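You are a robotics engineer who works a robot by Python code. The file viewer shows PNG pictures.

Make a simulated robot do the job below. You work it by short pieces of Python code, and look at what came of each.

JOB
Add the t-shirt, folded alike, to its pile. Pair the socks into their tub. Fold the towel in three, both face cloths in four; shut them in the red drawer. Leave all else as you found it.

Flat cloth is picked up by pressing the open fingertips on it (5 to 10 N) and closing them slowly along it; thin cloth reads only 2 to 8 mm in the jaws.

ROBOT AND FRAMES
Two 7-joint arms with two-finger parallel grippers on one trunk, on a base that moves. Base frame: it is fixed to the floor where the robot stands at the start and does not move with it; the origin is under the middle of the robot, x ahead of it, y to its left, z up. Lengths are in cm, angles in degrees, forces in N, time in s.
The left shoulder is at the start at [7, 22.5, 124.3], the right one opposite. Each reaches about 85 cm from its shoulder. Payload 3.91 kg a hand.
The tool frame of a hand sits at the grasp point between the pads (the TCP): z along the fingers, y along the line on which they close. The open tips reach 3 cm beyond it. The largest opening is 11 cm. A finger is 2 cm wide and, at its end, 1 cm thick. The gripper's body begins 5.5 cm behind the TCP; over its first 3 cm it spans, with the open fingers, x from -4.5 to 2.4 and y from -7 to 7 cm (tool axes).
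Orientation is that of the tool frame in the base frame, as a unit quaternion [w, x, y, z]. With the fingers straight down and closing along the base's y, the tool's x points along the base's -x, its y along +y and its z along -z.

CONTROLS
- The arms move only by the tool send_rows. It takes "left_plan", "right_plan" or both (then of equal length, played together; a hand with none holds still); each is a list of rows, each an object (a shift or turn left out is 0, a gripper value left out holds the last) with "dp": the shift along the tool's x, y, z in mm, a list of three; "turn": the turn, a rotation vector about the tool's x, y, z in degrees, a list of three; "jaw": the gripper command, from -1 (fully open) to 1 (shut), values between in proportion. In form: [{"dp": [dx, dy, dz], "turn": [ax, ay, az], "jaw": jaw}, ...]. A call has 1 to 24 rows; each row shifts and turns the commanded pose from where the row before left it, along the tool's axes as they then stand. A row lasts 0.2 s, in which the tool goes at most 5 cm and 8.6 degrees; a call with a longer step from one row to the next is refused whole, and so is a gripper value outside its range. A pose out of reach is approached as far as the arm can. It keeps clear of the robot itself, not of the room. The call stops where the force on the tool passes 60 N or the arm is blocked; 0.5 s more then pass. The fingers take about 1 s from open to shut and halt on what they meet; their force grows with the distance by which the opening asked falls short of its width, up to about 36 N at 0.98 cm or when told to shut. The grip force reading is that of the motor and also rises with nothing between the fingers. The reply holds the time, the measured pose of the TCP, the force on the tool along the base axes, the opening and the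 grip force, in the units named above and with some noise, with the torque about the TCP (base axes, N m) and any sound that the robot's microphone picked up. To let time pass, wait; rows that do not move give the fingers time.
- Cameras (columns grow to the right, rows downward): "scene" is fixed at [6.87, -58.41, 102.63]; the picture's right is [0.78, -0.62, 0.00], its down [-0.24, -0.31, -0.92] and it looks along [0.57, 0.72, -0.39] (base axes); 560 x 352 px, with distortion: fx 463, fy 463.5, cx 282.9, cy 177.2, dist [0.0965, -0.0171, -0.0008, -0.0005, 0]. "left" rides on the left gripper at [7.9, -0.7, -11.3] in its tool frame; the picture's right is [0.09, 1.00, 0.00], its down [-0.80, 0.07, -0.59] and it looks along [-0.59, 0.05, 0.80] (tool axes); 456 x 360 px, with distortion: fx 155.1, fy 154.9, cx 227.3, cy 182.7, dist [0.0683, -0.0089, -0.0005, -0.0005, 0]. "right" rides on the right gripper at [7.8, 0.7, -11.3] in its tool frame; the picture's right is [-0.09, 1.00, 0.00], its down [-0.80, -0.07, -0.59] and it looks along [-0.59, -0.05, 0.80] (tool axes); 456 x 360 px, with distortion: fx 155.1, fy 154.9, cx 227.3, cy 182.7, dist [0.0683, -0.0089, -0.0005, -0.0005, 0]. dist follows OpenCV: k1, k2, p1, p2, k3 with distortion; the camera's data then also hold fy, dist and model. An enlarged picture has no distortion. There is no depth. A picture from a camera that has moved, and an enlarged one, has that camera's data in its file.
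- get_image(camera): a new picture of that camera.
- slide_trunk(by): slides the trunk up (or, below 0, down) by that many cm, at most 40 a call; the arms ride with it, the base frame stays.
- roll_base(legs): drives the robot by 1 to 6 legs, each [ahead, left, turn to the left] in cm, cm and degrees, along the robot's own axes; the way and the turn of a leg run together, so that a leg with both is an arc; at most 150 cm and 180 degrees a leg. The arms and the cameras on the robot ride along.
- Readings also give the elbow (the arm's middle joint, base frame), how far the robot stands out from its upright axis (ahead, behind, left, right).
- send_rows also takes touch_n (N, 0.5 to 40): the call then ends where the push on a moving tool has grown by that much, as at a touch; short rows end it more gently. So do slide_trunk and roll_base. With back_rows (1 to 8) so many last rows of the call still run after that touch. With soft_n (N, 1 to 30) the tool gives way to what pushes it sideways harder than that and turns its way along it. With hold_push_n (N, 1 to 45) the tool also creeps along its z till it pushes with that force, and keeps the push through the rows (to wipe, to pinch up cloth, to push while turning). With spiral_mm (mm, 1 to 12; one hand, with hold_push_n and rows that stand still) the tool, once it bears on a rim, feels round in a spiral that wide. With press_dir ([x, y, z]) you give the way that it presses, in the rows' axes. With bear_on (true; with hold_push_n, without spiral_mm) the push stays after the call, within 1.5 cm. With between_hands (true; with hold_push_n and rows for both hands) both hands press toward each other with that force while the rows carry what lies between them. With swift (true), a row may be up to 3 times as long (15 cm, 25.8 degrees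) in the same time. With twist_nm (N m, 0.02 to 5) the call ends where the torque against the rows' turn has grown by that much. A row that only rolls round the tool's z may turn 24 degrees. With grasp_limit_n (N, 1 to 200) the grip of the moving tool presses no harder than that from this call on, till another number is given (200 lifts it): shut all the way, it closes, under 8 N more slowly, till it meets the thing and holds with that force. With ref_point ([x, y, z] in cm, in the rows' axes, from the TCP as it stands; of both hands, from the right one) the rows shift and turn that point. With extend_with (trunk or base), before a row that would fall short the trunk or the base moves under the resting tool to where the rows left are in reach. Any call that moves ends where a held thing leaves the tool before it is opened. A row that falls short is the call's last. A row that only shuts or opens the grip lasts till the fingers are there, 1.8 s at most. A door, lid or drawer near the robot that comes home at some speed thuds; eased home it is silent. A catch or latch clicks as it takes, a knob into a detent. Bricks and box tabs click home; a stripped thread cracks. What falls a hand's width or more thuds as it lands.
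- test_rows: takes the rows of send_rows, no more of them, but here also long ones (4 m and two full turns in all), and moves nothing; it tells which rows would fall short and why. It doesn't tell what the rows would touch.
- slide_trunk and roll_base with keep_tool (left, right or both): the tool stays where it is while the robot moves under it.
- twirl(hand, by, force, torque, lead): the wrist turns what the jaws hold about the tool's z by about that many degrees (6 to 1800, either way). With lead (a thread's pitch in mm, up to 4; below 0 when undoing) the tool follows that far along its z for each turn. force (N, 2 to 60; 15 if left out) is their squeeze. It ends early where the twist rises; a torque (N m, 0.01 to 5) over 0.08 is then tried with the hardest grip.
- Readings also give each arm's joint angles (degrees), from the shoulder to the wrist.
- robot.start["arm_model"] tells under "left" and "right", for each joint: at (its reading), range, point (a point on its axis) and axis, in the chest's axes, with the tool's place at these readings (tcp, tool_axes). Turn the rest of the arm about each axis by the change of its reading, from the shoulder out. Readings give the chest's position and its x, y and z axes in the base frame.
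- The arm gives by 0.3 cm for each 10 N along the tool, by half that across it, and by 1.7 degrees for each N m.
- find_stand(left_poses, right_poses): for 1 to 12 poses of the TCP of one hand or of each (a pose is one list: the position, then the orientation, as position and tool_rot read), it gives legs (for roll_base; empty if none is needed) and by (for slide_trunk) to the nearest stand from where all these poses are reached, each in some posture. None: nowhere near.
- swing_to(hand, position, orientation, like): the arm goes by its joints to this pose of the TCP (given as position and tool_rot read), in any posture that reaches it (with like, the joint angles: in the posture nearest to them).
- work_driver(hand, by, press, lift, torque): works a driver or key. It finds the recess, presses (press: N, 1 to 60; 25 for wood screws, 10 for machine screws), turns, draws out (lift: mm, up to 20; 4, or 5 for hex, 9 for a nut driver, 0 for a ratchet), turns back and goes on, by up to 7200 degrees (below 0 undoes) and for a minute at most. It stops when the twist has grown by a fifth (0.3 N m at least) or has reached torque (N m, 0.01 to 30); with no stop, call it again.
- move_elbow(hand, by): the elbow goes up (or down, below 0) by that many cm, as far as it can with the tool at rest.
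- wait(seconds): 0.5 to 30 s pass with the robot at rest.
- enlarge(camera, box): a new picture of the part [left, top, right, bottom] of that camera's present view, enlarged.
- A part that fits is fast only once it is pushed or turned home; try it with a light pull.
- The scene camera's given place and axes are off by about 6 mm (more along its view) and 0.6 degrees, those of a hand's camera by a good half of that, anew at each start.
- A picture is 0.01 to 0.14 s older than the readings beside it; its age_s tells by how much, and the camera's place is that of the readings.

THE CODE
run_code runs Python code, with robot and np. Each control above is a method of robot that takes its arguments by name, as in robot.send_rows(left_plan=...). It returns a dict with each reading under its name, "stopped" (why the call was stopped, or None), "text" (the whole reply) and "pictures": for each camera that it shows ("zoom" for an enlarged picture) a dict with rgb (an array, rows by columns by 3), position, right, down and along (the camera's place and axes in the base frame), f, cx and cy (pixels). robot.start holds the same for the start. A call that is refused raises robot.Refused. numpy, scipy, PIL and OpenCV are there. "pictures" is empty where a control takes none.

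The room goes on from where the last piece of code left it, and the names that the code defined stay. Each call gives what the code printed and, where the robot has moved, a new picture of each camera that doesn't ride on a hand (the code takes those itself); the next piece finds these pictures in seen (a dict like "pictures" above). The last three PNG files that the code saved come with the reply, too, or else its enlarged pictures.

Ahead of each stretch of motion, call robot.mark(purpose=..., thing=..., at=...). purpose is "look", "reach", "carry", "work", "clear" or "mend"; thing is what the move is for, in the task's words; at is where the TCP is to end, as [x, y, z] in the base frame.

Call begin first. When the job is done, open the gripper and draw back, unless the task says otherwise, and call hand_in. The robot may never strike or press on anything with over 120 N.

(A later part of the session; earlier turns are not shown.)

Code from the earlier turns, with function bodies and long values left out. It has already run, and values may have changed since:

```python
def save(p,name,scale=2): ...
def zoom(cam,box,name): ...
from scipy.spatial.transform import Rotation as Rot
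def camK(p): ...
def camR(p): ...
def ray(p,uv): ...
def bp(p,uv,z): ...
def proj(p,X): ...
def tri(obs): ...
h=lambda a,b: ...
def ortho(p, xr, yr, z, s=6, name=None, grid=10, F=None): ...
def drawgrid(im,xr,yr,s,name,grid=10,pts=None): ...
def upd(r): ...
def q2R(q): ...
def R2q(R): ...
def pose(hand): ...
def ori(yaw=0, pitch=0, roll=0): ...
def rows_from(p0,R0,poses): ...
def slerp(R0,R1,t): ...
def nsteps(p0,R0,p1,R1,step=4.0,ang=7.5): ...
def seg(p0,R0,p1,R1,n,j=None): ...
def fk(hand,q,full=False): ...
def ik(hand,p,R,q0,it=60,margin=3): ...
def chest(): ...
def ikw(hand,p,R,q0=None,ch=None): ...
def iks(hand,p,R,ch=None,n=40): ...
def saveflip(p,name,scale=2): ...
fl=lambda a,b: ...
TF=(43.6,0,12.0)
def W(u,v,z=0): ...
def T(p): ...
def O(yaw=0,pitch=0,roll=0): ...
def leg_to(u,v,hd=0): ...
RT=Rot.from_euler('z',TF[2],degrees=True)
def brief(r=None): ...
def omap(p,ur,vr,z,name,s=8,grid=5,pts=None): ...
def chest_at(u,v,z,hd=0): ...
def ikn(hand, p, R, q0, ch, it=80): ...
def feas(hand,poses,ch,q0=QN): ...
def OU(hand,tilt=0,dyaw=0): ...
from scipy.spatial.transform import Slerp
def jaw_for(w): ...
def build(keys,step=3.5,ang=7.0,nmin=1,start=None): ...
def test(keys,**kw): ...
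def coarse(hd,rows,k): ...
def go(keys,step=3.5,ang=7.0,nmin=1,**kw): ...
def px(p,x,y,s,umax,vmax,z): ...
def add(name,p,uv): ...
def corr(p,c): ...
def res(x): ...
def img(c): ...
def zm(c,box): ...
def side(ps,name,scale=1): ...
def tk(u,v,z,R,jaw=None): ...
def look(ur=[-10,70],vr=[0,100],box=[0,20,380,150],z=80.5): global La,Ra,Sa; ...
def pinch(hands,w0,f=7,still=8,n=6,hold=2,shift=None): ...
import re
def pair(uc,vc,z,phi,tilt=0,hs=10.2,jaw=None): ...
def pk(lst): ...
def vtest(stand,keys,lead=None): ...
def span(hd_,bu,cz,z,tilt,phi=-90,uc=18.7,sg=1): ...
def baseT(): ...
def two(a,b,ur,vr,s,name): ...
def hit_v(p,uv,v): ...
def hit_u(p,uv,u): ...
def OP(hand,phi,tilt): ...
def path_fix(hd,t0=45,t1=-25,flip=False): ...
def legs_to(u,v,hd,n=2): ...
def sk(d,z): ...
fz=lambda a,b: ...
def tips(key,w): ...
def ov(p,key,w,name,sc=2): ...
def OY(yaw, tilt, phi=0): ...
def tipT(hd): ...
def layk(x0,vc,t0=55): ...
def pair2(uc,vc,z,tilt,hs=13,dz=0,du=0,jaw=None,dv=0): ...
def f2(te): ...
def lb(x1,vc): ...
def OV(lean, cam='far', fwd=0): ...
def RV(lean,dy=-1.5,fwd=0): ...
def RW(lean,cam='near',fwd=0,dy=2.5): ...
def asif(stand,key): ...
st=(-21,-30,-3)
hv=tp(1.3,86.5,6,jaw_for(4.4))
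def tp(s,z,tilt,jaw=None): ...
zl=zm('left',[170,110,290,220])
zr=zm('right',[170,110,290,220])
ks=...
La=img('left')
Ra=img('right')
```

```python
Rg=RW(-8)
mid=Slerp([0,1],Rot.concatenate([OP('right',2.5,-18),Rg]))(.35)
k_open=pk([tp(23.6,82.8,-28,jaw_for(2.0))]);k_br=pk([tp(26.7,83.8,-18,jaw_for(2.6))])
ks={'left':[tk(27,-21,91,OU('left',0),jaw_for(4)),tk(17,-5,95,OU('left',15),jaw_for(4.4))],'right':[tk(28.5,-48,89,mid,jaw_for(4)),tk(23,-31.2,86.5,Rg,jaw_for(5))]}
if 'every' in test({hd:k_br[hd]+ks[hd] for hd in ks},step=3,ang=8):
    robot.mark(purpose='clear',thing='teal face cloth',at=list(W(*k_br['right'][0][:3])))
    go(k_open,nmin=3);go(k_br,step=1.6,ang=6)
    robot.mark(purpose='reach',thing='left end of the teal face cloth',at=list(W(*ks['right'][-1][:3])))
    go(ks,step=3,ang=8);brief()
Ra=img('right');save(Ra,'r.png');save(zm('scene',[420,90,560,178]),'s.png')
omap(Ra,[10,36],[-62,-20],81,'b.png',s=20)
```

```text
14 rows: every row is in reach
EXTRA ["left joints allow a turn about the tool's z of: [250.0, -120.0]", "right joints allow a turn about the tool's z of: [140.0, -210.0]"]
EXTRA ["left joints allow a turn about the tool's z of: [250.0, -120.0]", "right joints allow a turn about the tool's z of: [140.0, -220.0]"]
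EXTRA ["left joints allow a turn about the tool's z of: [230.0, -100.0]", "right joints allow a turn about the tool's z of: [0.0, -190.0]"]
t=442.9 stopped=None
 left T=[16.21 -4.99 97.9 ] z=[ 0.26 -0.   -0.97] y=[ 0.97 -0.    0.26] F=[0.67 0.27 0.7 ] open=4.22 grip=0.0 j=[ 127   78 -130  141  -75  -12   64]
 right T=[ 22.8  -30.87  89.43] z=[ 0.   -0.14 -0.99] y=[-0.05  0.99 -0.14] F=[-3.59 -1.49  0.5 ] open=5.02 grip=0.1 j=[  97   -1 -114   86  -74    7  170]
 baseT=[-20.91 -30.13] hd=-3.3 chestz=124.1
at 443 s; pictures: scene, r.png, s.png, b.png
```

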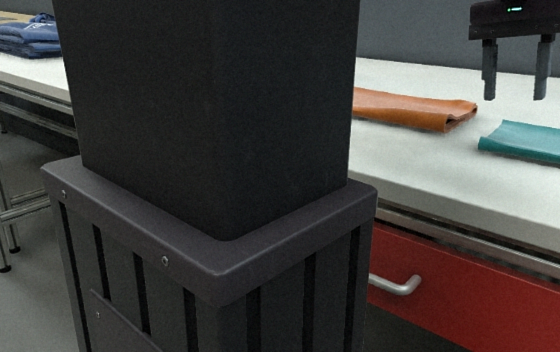

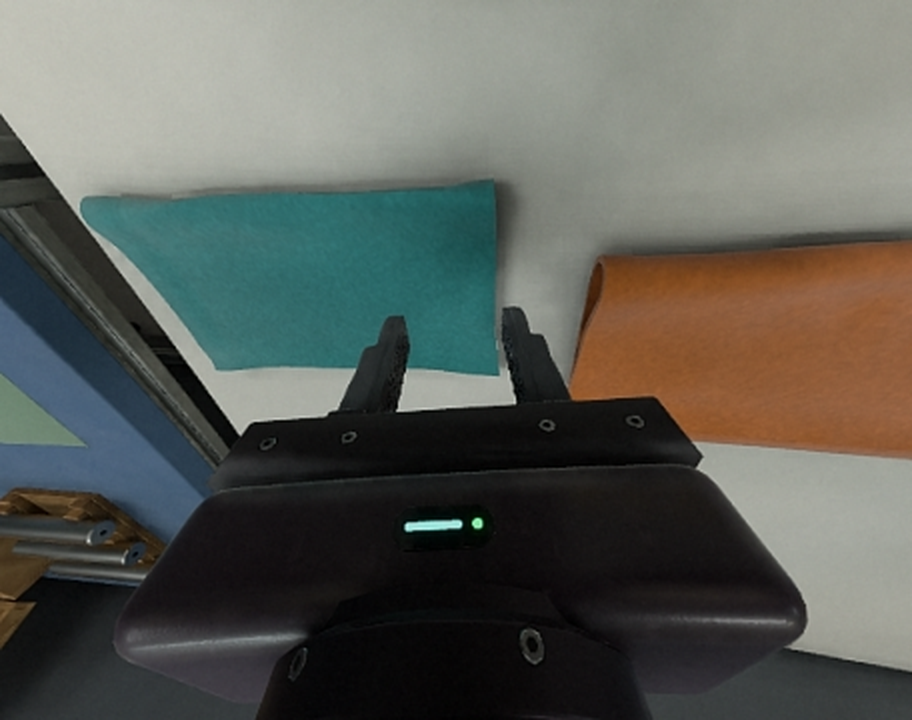

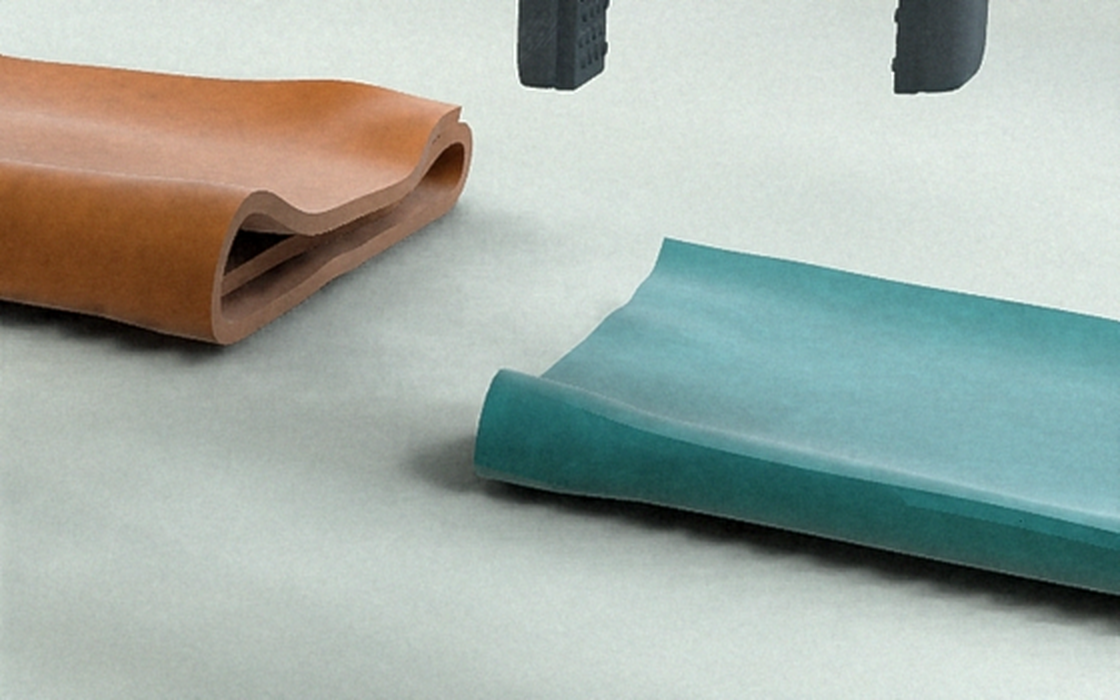

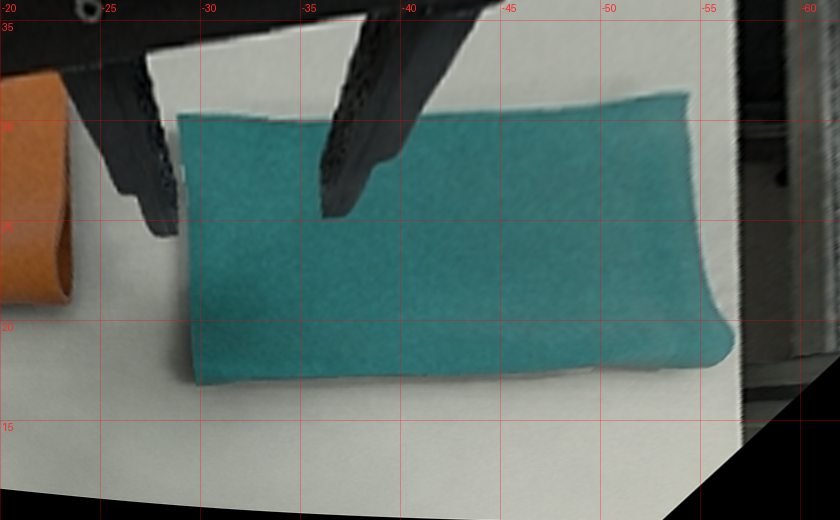

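```python
Rg=RW(-7,dy=4)
if 'every' in test({'right':[tk(23.5,-30.9,83,Rg),tk(23.5,-30.9,80.2,Rg),tk(23.6,-33,80.2,Rg)]},step=1.7):
    go({'right':[tk(23.5,-30.9,83.5,Rg),tk(23.5,-30.9,80.95,Rg)]},step=1.7)
    save(zm('right',[140,70,320,220]),'q.png')
    pinch(['right'],5.0,f=8,still=5,n=8,shift={'right':(0.1,-2.05)});print(tipT('right'))
save(zm('right',[140,70,320,220]),'r.png');save(zm('scene',[450,100,560,170]),'s.png')
```

```text
5 rows: every row is in reach
EXTRA ["right joints allow a turn about the tool's z of: [10.0, -360.0]"]
[]
t=448.6 stopped=None
 left T=[16.1  -4.83 97.9 ] z=[ 0.25 -0.   -0.97] y=[ 0.97 -0.    0.25] F=[-0.27  0.16  1.3 ] open=4.22 grip=0.1 j=[ 127   78 -130  141  -75  -12   64]
 right T=[ 23.73 -32.44  83.48] z=[ 0.01 -0.12 -0.99] y=[-0.07  0.99 -0.12] F=[1.21 4.24 8.  ] open=0.79 grip=29.3 j=[  90    0 -119   81  -68    2  164]
 baseT=[-20.91 -30.12] hd=-3.3 chestz=124.1
[ 23.77 -32.81  80.5 ]
at 449 s; pictures: scene, q.png, r.png, s.png
```

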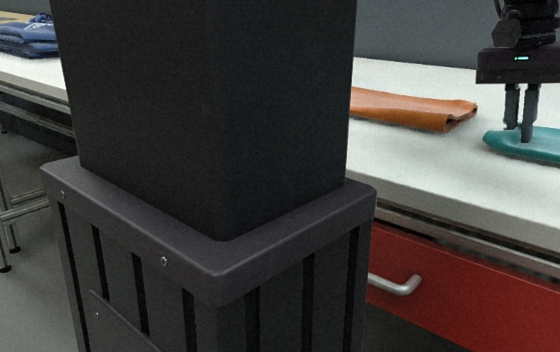

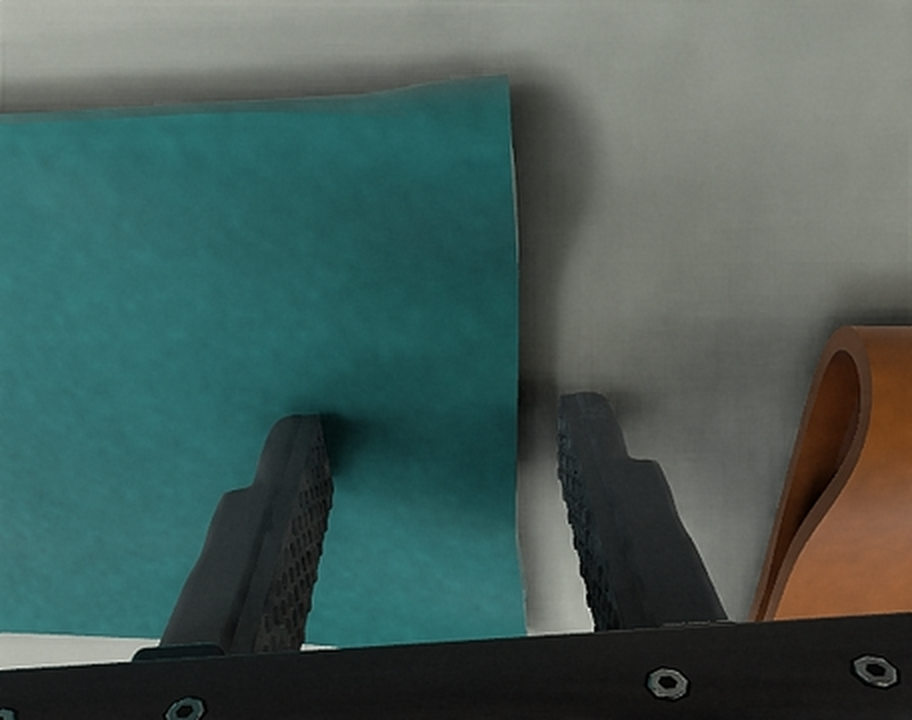

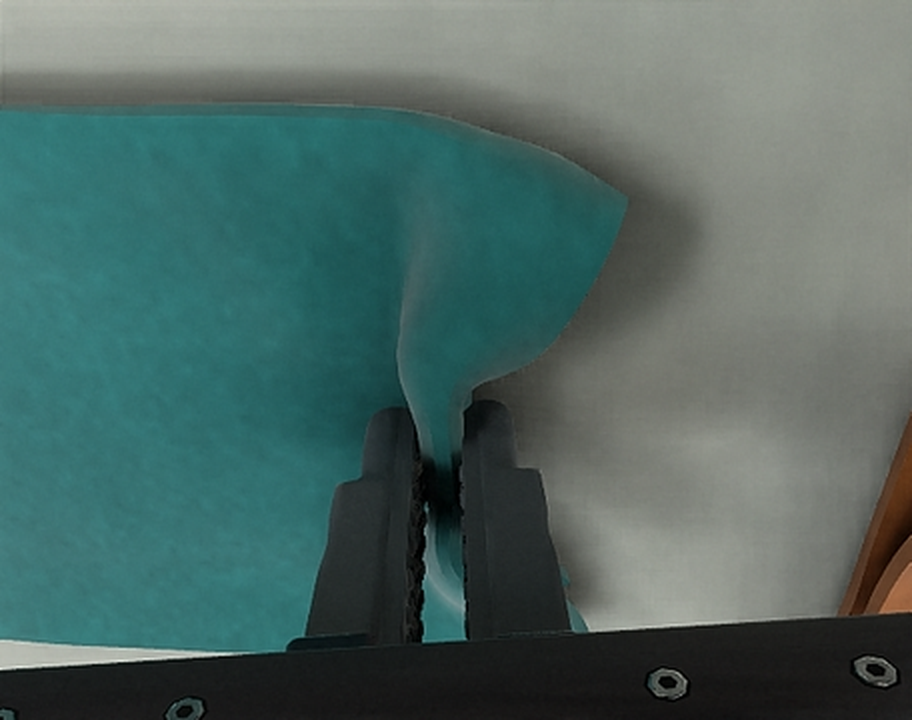

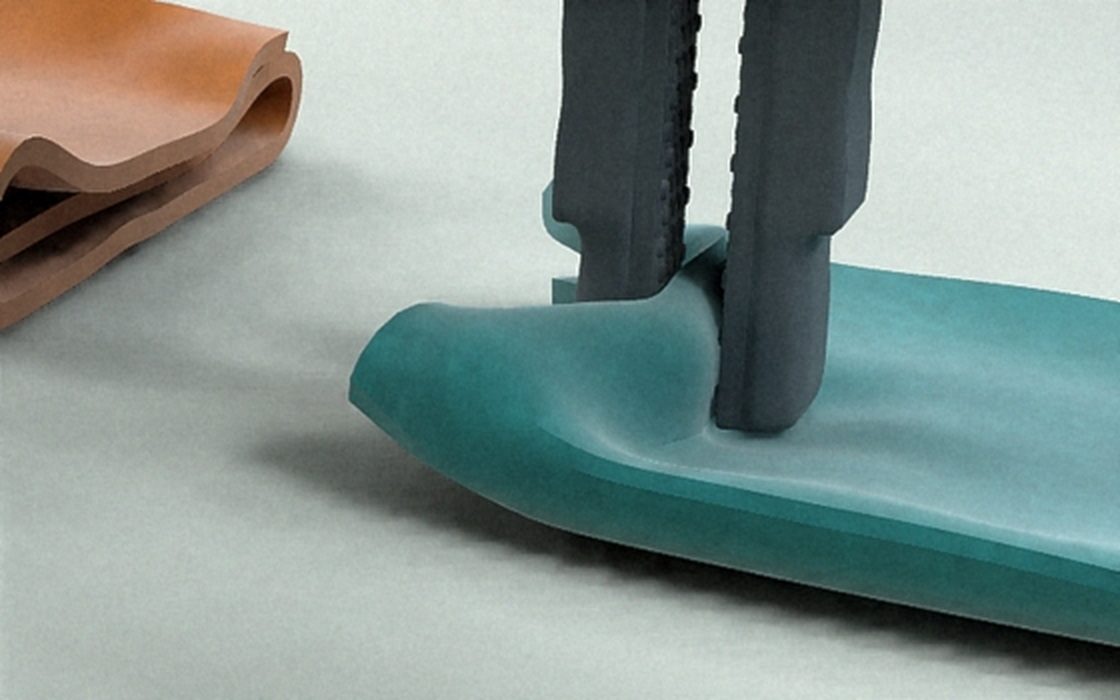

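```python
Ra=img('right');a=ortho(Ra,[22,27],[-60,-45],81,10,F=TF).astype(int)
m=(a[...,1]-a[...,0]>30);print([round(-45-np.nonzero(m[i])[0].max()/10,1) for i in(5,25,45) if m[i].any()])
vend=float(np.median([-45-np.nonzero(m[i])[0].max()/10 for i in range(15,35)]));print(vend)
ve=vend+3.0;vm=(ve-32.8)/2
ks={'right':[tk(23.8,-34.2,84.3,RW(0,fwd=3,dy=5)),tk(23.95,vm+4.8,88,RW(8,fwd=5,dy=5)),tk(24.1,vm,89.4,RW(16,fwd=5,dy=4)),tk(24.25,vm-4.8,88,RW(23,fwd=4,dy=3)),tk(24.4,ve+1.3,85.2,RW(29,fwd=2)),tk(24.45,ve,83.2,RW(33))]}
if -56<vend<-53 and 'every' in test(ks,step=1.9,ang=5):
    robot.mark(purpose='work',thing='teal face cloth: fold in four',at=list(W(*ks['right'][-1][:3])))
    go(ks,step=1.9,ang=5);brief()
Ra=img('right');save(zm('right',[100,40,360,220]),'r.png');omap(Ra,[10,36],[-62,-30],81,'b.png',s=20)
```

```text
[np.float64(-53.8), np.float64(-54.0), np.float64(-54.3)]
-54.0
15 rows: every row is in reach
EXTRA ["right joints allow a turn about the tool's z of: [50.0, -310.0]"]
t=452.6 stopped=None
 left T=[16.14 -4.94 97.92] z=[ 0.25 -0.   -0.97] y=[ 0.97 -0.    0.25] F=[-0.01  0.41 -0.1 ] open=4.22 grip=0.0 j=[ 127   78 -130  141  -75  -12   64]
 right T=[ 24.48 -52.77  85.38] z=[-0.02  0.55 -0.84] y=[-0.03  0.84  0.55] F=[-1.2   1.58  0.5 ] open=0.68 grip=25.6 j=[  86   56 -115   94  -44   24  125]
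 baseT=[-20.91 -30.12] hd=-3.3 chestz=124.1
at 453 s; pictures: scene, r.png, b.png
```

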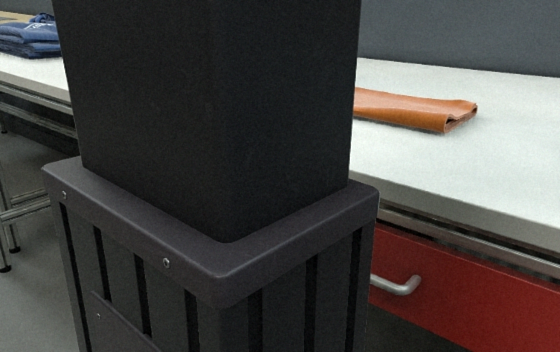

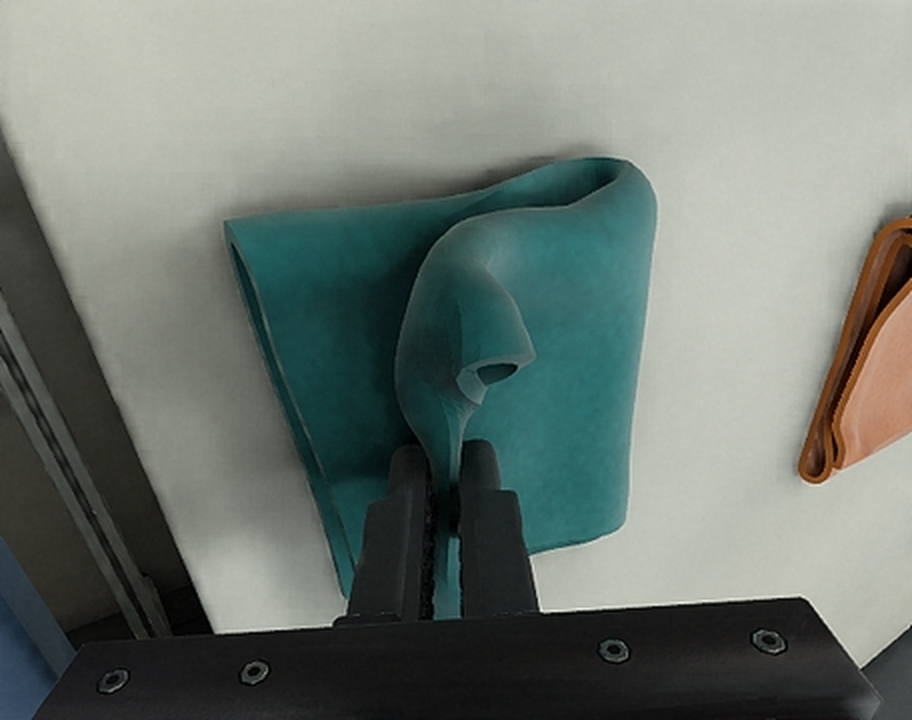

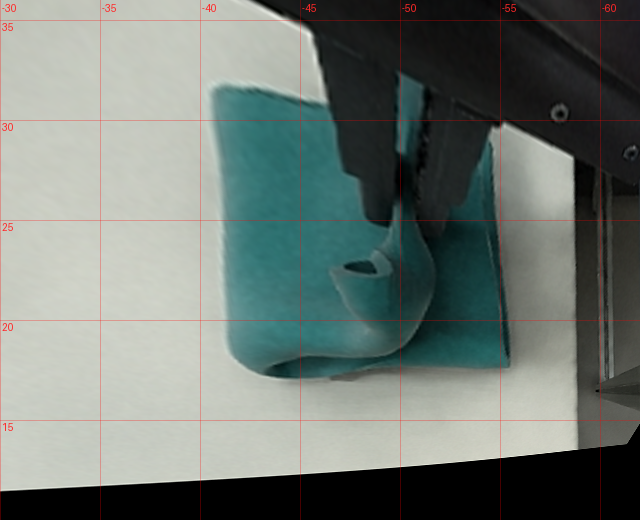

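```python
go({'right':[tk(24.4,-52.4,83.1,RW(34))]},step=0.8)
robot.mark(purpose='clear',thing='teal face cloth',at=list(W(*tk(24,-57,88,RW(15))[:3])))
go({'right':[tk(24.4,-52.8,83.6,RW(33),jaw_for(2.8))]},nmin=3)
go({'right':[tk(24.4,-56,84.3,RW(27)),tk(24,-57.5,88.5,RW(14))]},step=1.5,ang=6);brief()
Ra=img('right');save(zm('right',[120,40,380,220]),'r.png');omap(Ra,[10,36],[-62,-30],81.5,'b.png',s=20)
```

```text
EXTRA ["right joints allow a turn about the tool's z of: [50.0, -310.0]"]
EXTRA ["right joints allow a turn about the tool's z of: [50.0, -300.0]"]
EXTRA ["right joints allow a turn about the tool's z of: [40.0, -310.0]"]
t=456.2 stopped=None
 left T=[16.14 -4.92 97.95] z=[ 0.25 -0.   -0.97] y=[ 0.97 -0.    0.25] F=[0.24 0.15 0.6 ] open=4.22 grip=0.0 j=[ 127   78 -130  141  -75  -12   64]
 right T=[ 23.96 -58.17  91.44] z=[-0.01  0.24 -0.97] y=[-0.04  0.97  0.24] F=[-0.89 -0.32 -0.9 ] open=2.79 grip=0.1 j=[ 100   58 -116  102  -63   12  128]
 baseT=[-20.91 -30.12] hd=-3.3 chestz=124.2
at 456 s; pictures: scene, r.png, b.png
```

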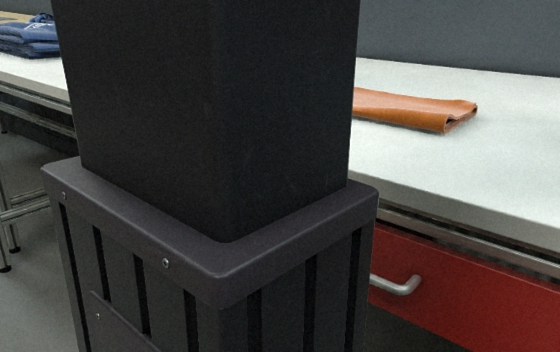

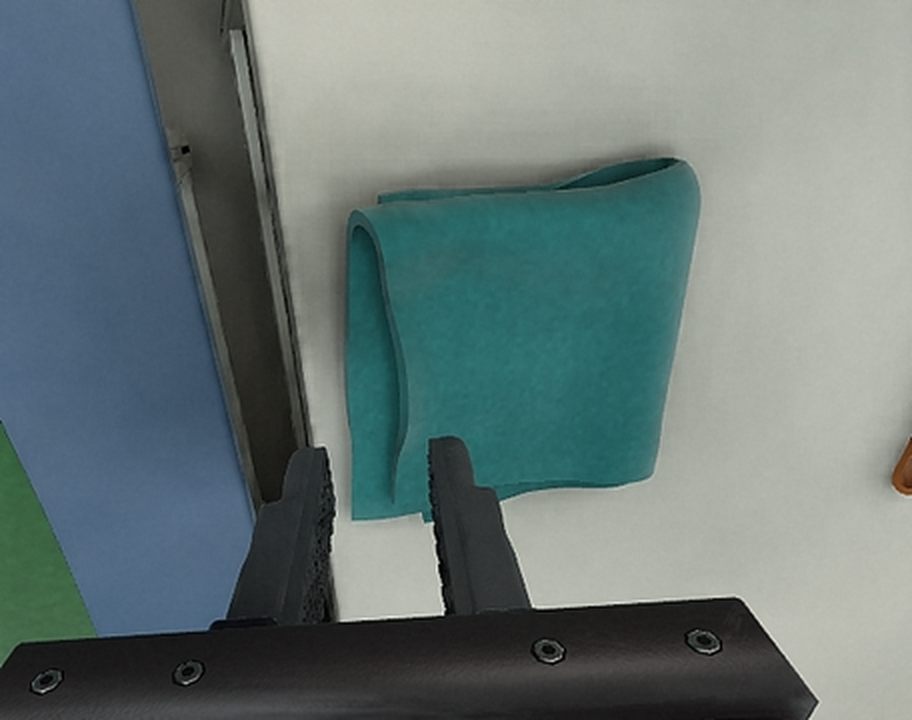

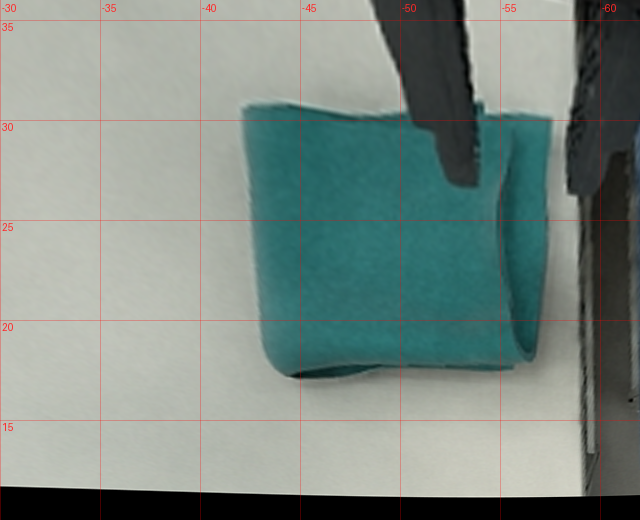

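```python
def hk(hand,u,v,tilt,jaw=None,off=1.3):
    R=OU(hand,tilt);d=RT.inv().apply(R.apply([0,0,off]));return (u-d[0],v-d[1],67.7-d[2],R,jaw)
def pull(hand,v,t0,t1,D=28): return {hand:[hk(hand,-9,v,t0),hk(hand,-3.2,v,t0),hk(hand,-3.2-D/3,v,t0+(t1-t0)/3),hk(hand,-3.2-2*D/3,v,t0+(t1-t0)*2/3),hk(hand,-3.2-D,v,t1)]}
for st in[(-34,-12,0,122),(-34,-18,0,122),(-40,-12,0,122),(-40,-18,0,122),(-46,-12,0,122),(-46,-18,0,122),(-52,-12,0,120),(-58,-12,0,116)]:
    for t0,t1 in((55,55),(55,15)):
        print(st,t0,t1,vtest(st,pull('right',-26,t0,t1)))
```

```text
(-34, -12, 0, 122) 55 55 ok
(-34, -12, 0, 122) 55 15 ok
(-34, -18, 0, 122) 55 55 right [3, 4] (the arm would meet the robot's body; short by)
(-34, -18, 0, 122) 55 15 right [4] (the arm would meet the robot's body; short by)
(-40, -12, 0, 122) 55 55 ok
(-40, -12, 0, 122) 55 15 ok
(-40, -18, 0, 122) 55 55 right [1, 4] (joint 3 at its end (1 is at the shoulder); sh)
(-40, -18, 0, 122) 55 15 right [1] (joint 3 at its end (1 is at the shoulder); sh)
(-46, -12, 0, 122) 55 55 ok
(-46, -12, 0, 122) 55 15 ok
(-46, -18, 0, 122) 55 55 right [0, 1, 2] (joint 3 at its end (1 is at the shoulder); sh)
(-46, -18, 0, 122) 55 15 right [0, 1] (joint 3 at its end (1 is at the shoulder); sh)
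(-52, -12, 0, 120) 55 55 ok
(-52, -12, 0, 120) 55 15 ok
(-58, -12, 0, 116) 55 55 ok
(-58, -12, 0, 116) 55 15 ok
at 456 s; pictures: scene
```

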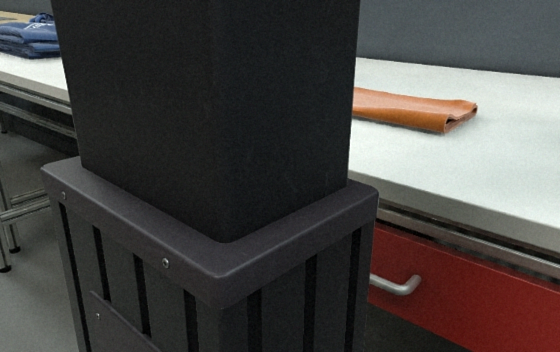

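```python
def tw(u,vc,z,lean,hs,jaw=None,fwd=0,cam='near'): return {'left':tk(u,vc+hs,z,OV(-lean,cam,fwd),jaw),'right':tk(u,vc-hs,z,OV(lean,cam,fwd),jaw)}
kt=pk([tw(28.3,-8,86,7,13.5),tw(28.3,-8,80.2,7,13.5),tw(28.3,-8,92,20,11.5),tw(5,-10,92,20,11.5),tw(-10,-13,88,20,11.5),tw(-10,-14,63,25,11.8)])
kp={'left':[tk(8,-7,86,OV(8,'near')),tk(8,-7,80.2,OV(8,'near')),tk(8,-7,96,OV(8,'near')),tk(-20,-10,90,OV(20,'near')),tk(-20,-18,64,OV(35,'near'))]}
kq={'right':[tk(24,-44.5,86,RW(-8)),tk(24,-44.5,80.2,RW(-8)),tk(24,-44.5,96,RW(-8)),tk(-10,-40,90,RW(-25)),tk(-10,-35,64,RW(-45))]}
for st in[(-34,-12,0,122),(-32,-12,0,122),(-32,-13,0,119),(-34,-13,0,119)]:
    print(st,vtest(st,pull('right',-26,55,55)),'|',vtest(st,kt),'|',vtest(st,kp),'|',vtest(st,kq))
```

```text
(-34, -12, 0, 122) ok | left [4] (joint 4 at its end (1 is at the shoulder); sh); right [4] (joint 4, 5 at its end (1 is at the shoulder);) | left [2, 3, 4] (joint 5, 7 at its end (1 is at the shoulder);) | right [3, 4] (joint 5, 7 at its end (1 is at the shoulder);)
(-32, -12, 0, 122) ok | left [4, 5] (joint 4 at its end (1 is at the shoulder); sh); right [4, 5] (joint 4 at its end (1 is at the shoulder); sh) | left [0, 1, 2, 3, 4] (joint 5, 7 at its end (1 is at the shoulder);) | right [3, 4] (joint 5, 7 at its end (1 is at the shoulder);)
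(-32, -13, 0, 119) right [0, 3, 4] (joint 3 at its end (1 is at the shoulder); sh) | left [4, 5] (joint 4 at its end (1 is at the shoulder); sh); right [4, 5] (joint 4, 5 at its end (1 is at the shoulder);) | left [0, 1, 2, 3, 4] (joint 5, 7 at its end (1 is at the shoulder);) | right [3, 4] (joint 5, 7 at its end (1 is at the shoulder);)
(-34, -13, 0, 119) right [0, 3, 4] (joint 3 at its end (1 is at the shoulder); sh) | left [4, 5] (joint 4 at its end (1 is at the shoulder); sh); right [4, 5] (joint 4 at its end (1 is at the shoulder); sh) | left [2, 3, 4] (joint 5, 7 at its end (1 is at the shoulder);) | right [3, 4] (joint 5, 7 at its end (1 is at the shoulder);)
at 456 s; pictures: scene
```

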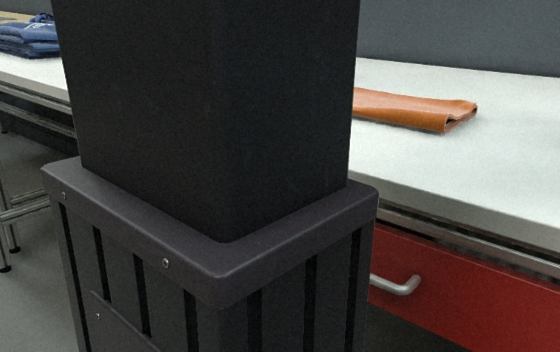

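```python
print(vtest((-36,-12,0,124),pull('right',-26,55,55)),vtest((-36,-12,0,124),pull('right',-26,55,25)),vtest((-36,-12,0,124),pk([tw(28.3,-8,80.2,7,13.5),tw(28.3,-8,80.2,7,13.5,fwd=8),tw(-2,-10,87,20,11.5),tw(-9,-13,84,20,11.5),tw(-10,-14,63,25,11.8)])))
print(vtest((-35,-11,0,123),pull('right',-26,55,55)),vtest((-35,-11,0,123),pk([tw(28.3,-8,80.2,7,13.5),tw(28.3,-8,80.2,7,13.5,fwd=8),tw(-2,-10,87,20,11.5),tw(-9,-13,84,20,11.5),tw(-10,-14,63,25,11.8)])))
```

```text
ok ok ok
ok ok
at 456 s; pictures: scene
```

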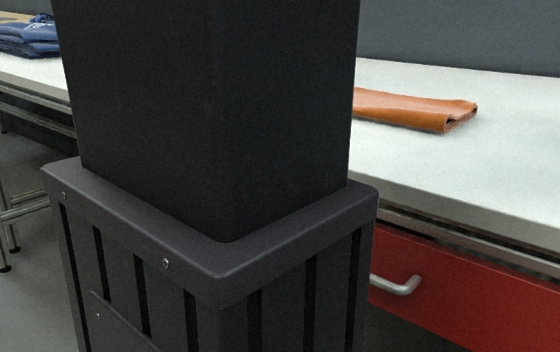

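```python
robot.mark(purpose='reach',thing='handle of the red drawer',at=list(W(*hk('right',-3.2,-25.5,55)[:3])))
r=upd(robot.roll_base(legs=[leg_to(-35.5,-11.5,0)]));print(r['stopped']);brief()
R0=pose('right')[1];RH=OU('right',55);sl=Slerp([0,1],Rot.concatenate([R0,RH]))
L0=pose('left')[1];RL=OV(-7,'near');sll=Slerp([0,1],Rot.concatenate([L0,RL]))
ks={'right':[tk(-1,-33,87,sl(.45),jaw_for(3.6)),tk(-7,-28,79,sl(.85)),hk('right',-8.1,-25.5,55)[:2]+(hk('right',-8.1,-25.5,55)[2]+3.4,RH,None)],
    'left':[tk(5,13,95,sll(.45),jaw_for(5)),tk(9,11,95,sll(.85)),tk(11,10,95,RL,jaw_for(6))]}
if 'every' in test(ks,step=3,ang=8):
    go(ks,step=3,ang=8);brief()
Ra=img('right');La=img('left');Sa=img('scene');save(Ra,'r.png');save(La,'l.png');save(Sa,'s.png')
```

```text
None
t=458.5 stopped=None
 left T=[ 0.46 15.67 97.91] z=[ 0.26  0.01 -0.97] y=[0.97 0.05 0.26] F=[-0.48  1.12  0.1 ] open=4.22 grip=0.1 j=[ 127   78 -130  141  -75  -12   64]
 right T=[ 11.26 -37.06  91.48] z=[-0.02  0.24 -0.97] y=[-0.09  0.97  0.24] F=[-0.35  0.28 -0.4 ] open=2.79 grip=0.1 j=[ 100   58 -116  102  -63   13  128]
 baseT=[-35.45 -12.09] hd=-0.2 chestz=124.2
15 rows: right hand would fall short: row 9, 10, 11, 12, 13, 14, 15 (row 9: joint 5, 7 at its end (1 is at the shoulder); short by 0.6 cm and 2.0 degrees; another posture of the arm reaches the last pose; with extend_with the robot looks for a place from which the rows are in reach)
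at 459 s; pictures: scene, r.png, l.png, s.png
```

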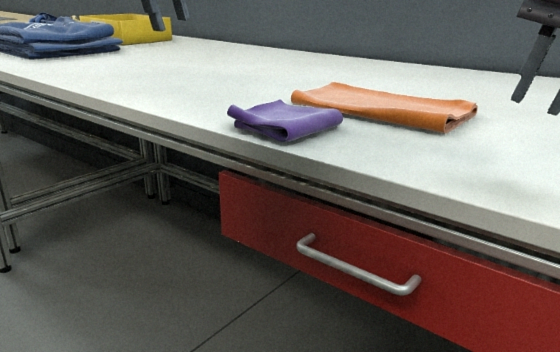

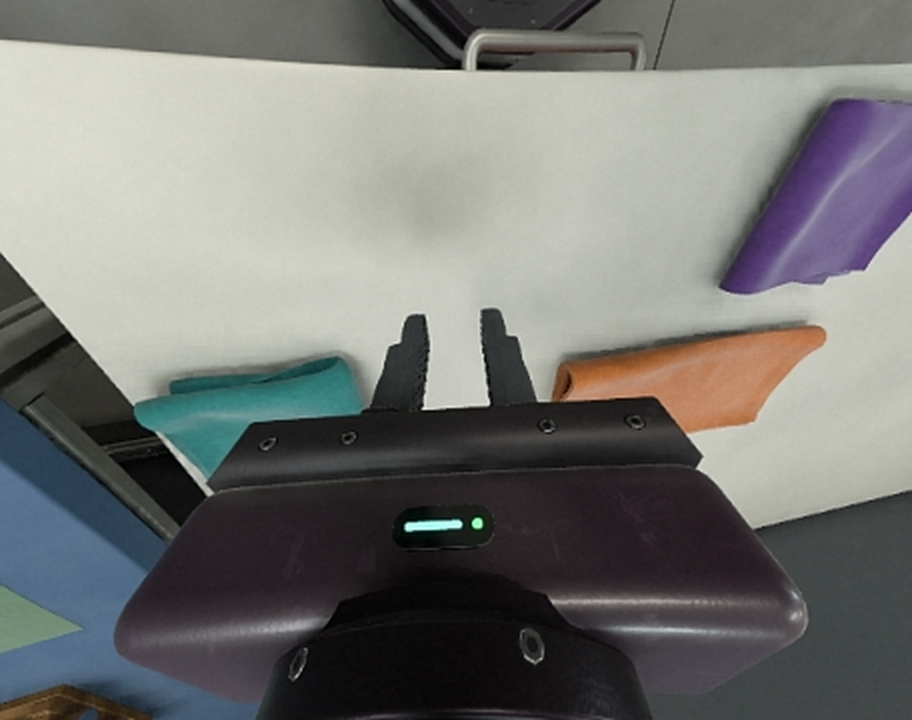

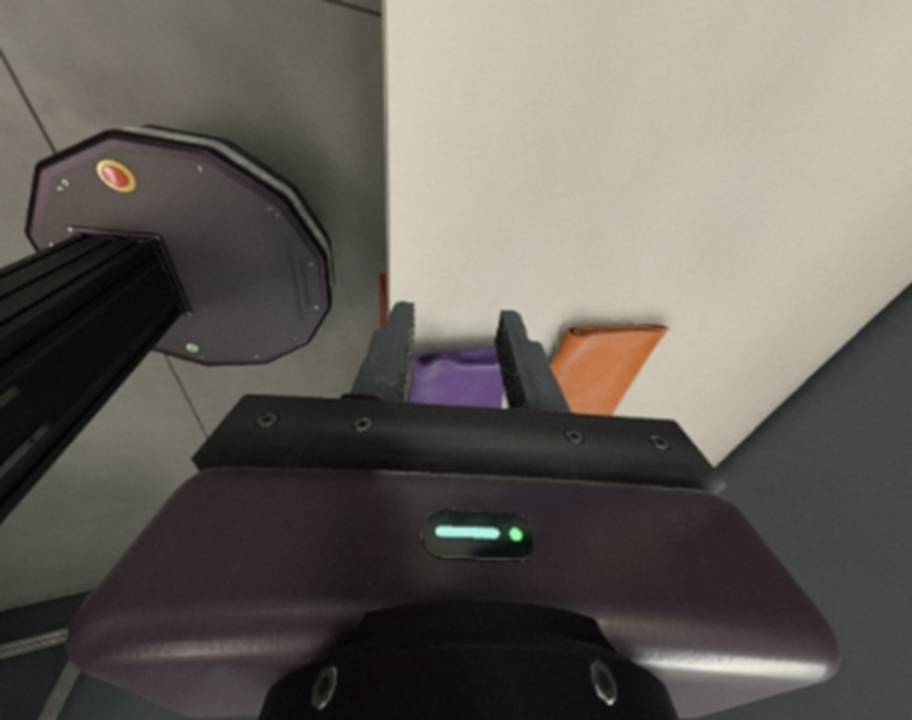

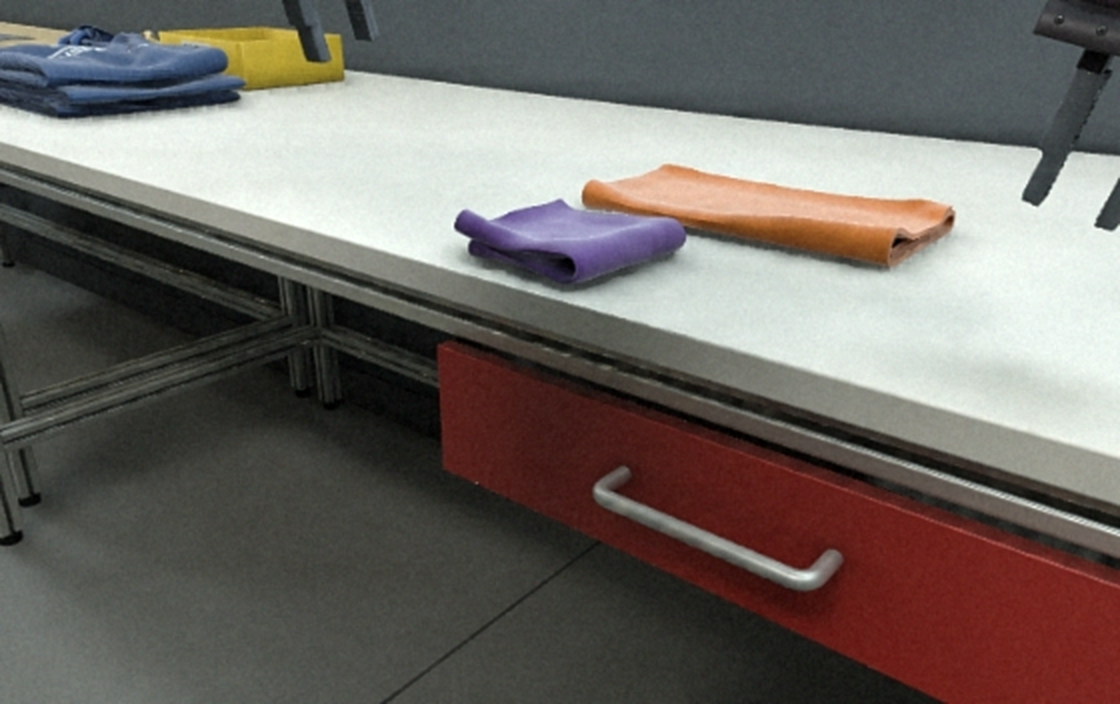

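```python
def pre(tilt,v=-25.5,back=6):
    k=hk('right',-3.2,v,tilt);d=RT.inv().apply(k[3].apply([0,0,back]));return (k[0]-d[0],k[1]-d[1],k[2]-d[2],k[3],jaw_for(3.6))
for tl in(55,48,62):
  for mids in([tk(4,-32,88,OY(65,5),jaw_for(3.6)),tk(-5,-27,82,OU('right',22))],[tk(5,-29,88,OY(80,10),jaw_for(3.6)),tk(-5,-25.5,82,OU('right',30))]):
    ks={'right':mids+[pre(tl),hk('right',-3.2,-25.5,tl),hk('right',-17,-25.5,tl),hk('right',-31,-25.5,tl)]}
    print(tl);test(ks,step=4.5,ang=8.4)
```

```text
55
rows 27 -> coarse test
27 rows: right hand would fall short: row 10, 13, 14 (row 10: joint 3, 5 at its end (1 is at the shoulder); short by 1.3 cm and 0.0 degrees; another posture of the arm reaches the last pose; with extend_with the robot looks for a place from which the rows are in reach)
55
rows 27 -> coarse test
27 rows: right hand would fall short: row 10, 13, 14 (row 10: joint 3, 5 at its end (1 is at the shoulder); short by 1.4 cm and 0.0 degrees; another posture of the arm reaches the last pose; with extend_with the robot looks for a place from which the rows are in reach)
48
rows 26 -> coarse test
26 rows: right hand would fall short: row 9, 10, 13 (row 9: joint 3 at its end (1 is at the shoulder); short by 4.3 cm and 4.0 degrees; another posture of the arm reaches the last pose; with extend_with the robot looks for a place from which the rows are in reach)
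48
rows 27 -> coarse test
27 rows: right hand would fall short: row 10, 11, 14 (row 10: joint 3, 5 at its end (1 is at the shoulder); short by 3.6 cm and 0.0 degrees; another posture of the arm reaches the last pose; with extend_with the robot looks for a place from which the rows are in reach)
62
rows 28 -> coarse test
28 rows: right hand would fall short: row 12, 13, 14 (row 12: joint 3, 6 at its end (1 is at the shoulder); short by 1.0 cm and 0.0 degrees; the last pose is in reach with the trunk moved by 10.0 cm; with extend_with the robot looks for a place from which the rows are in reach)
62
rows 28 -> coarse test
28 rows: right hand would fall short: row 12, 13, 14 (row 12: joint 3, 6 at its end (1 is at the shoulder); short by 0.8 cm and 0.0 degrees; the last pose is in reach with the trunk moved by 10.0 cm; with extend_with the robot looks for a place from which the rows are in reach)
at 459 s; pictures: scene
```

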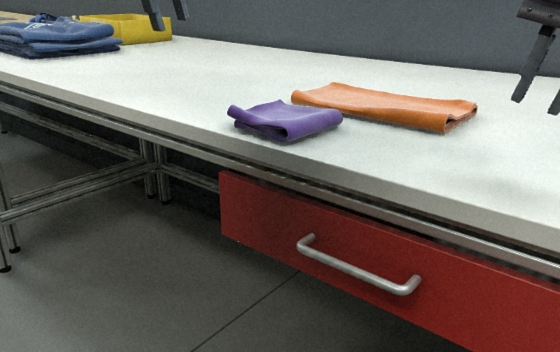

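```python
def RHf(tilt,a): return OU('right',tilt)*Rot.from_euler('y',a,degrees=True)
print(RT.inv().apply(RHf(55,-15).apply([0,0,1])))
def hk2(u,v,R,off=1.3,jaw=None):
    d=RT.inv().apply(R.apply([0,0,off]));return (u-d[0],v-d[1],67.7-d[2],R,jaw)
import io,contextlib
def qt(ks,**kw):
    with contextlib.redirect_stdout(io.StringIO()): t=test(ks,**kw)
    return 'ok' if 'every' in t else re.sub(r'; (with extend|another|the last).*','',t)[:260]
for tl in(50,58):
  for a in(-25,-15,10):
    R=RHf(tl,a)
    ks={'right':[tk(4,-32,88,RHf(10,a*.5),jaw_for(3.6)),tk(-5,-28,81,RHf(30,a)),hk2(-3.2,-25.5,R,7),hk2(-3.2,-25.5,R)]}
    k2={'right':ks['right']+[hk2(-17,-25.5,R),hk2(-31,-25.5,R)]}
    print(tl,a,qt(ks,step=3,ang=7),'||',qt(k2,step=4.5,ang=8.4))
```

```text
[ 0.79  0.26 -0.55]
50 -25 ok || ok
50 -15 ok || ok
50 10 right hand would fall short: row 18, 19, 20, 21 (row 18: the arm would meet the robot's body; short by 2.2 cm and 4.0 degrees || right hand would fall short: row 9, 10, 11, 12, 13, 14 (row 9: the arm would meet the robot's body; short by 7.6 cm and 12.0 degrees; no clear posture reaches the last pose from here; it does with the base 7.1 cm ahead and 7.1 to the left; it does with the too
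58 -25 ok || ok
58 -15 ok || ok
58 10 right hand would fall short: row 18, 19, 20, 21, 22 (row 18: the arm would meet the robot's body; short by 0.8 cm and 2.0 degrees || right hand would fall short: row 9, 10, 11, 12, 13, 14, 15 (row 9: the arm would meet the robot's body; short by 6.2 cm and 13.0 degrees; no clear posture reaches the last pose from here; it does with the base 7.1 cm ahead and 7.1 to the left; it does with the
at 459 s; pictures: scene
```

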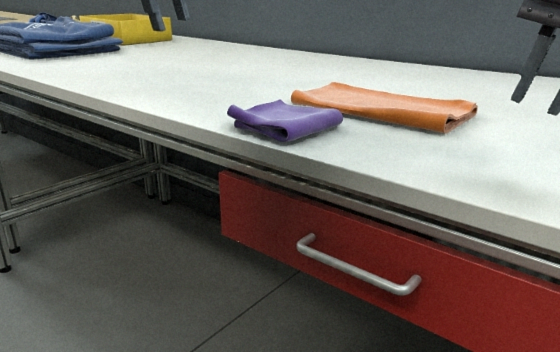

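```python
RH=RHf(56,-18);VH=-24
L0=pose('left')[1];RL=OV(-7,'near');sll=Slerp([0,1],Rot.concatenate([L0,RL]))
ks={'right':[tk(4,-32,88,RHf(10,-9),jaw_for(3.6)),tk(-5,-28,81,RHf(30,-18)),hk2(-3.2,VH,RH,7)],
    'left':[tk(7,13,95,sll(.5),jaw_for(5)),tk(12,11,95,sll(.85)),tk(14,10,95,RL,jaw_for(6))]}
print(qt({'right':ks['right']+[hk2(-3.2,VH,RH),hk2(-17,VH,RH),hk2(-31,VH,RH)]},step=4.5,ang=8.4))
if 'every' in test(ks,step=3,ang=7.5):
    go(ks,step=3,ang=7.5);brief()
Ra=img('right');La=img('left');Sa=img('scene');save(Ra,'r.png');save(La,'l.png');save(Sa,'s.png')
print((proj(Ra,[W(-3.2,v,67.7) for v in(-16,-24,-28)])+.25)*2)
```

```text
ok
21 rows: every row is in reach
EXTRA ["left joints allow a turn about the tool's z of: [320.0, -30.0]", "right joints allow a turn about the tool's z of: [220.0, -140.0]"]
t=463.2 stopped=None
 left T=[14.02 10.35 98.01] z=[ 0.   -0.12 -0.99] y=[ 0.    0.99 -0.12] F=[0.52 0.5  2.7 ] open=6.03 grip=0.1 j=[ 111   48 -118  102  -69   15  143]
 right T=[ -8.79 -26.24  71.39] z=[ 0.79  0.31 -0.53] y=[-0.56  0.   -0.83] F=[0.53 0.09 0.4 ] open=3.70 grip=0.1 j=[  20   48 -120  100   69  -20  -34]
 baseT=[-35.45 -12.09] hd=-0.2 chestz=124.3
[[461.2  367.38]
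 [453.02 296.52]
 [446.47 239.61]]
at 463 s; pictures: scene, r.png, l.png, s.png
```

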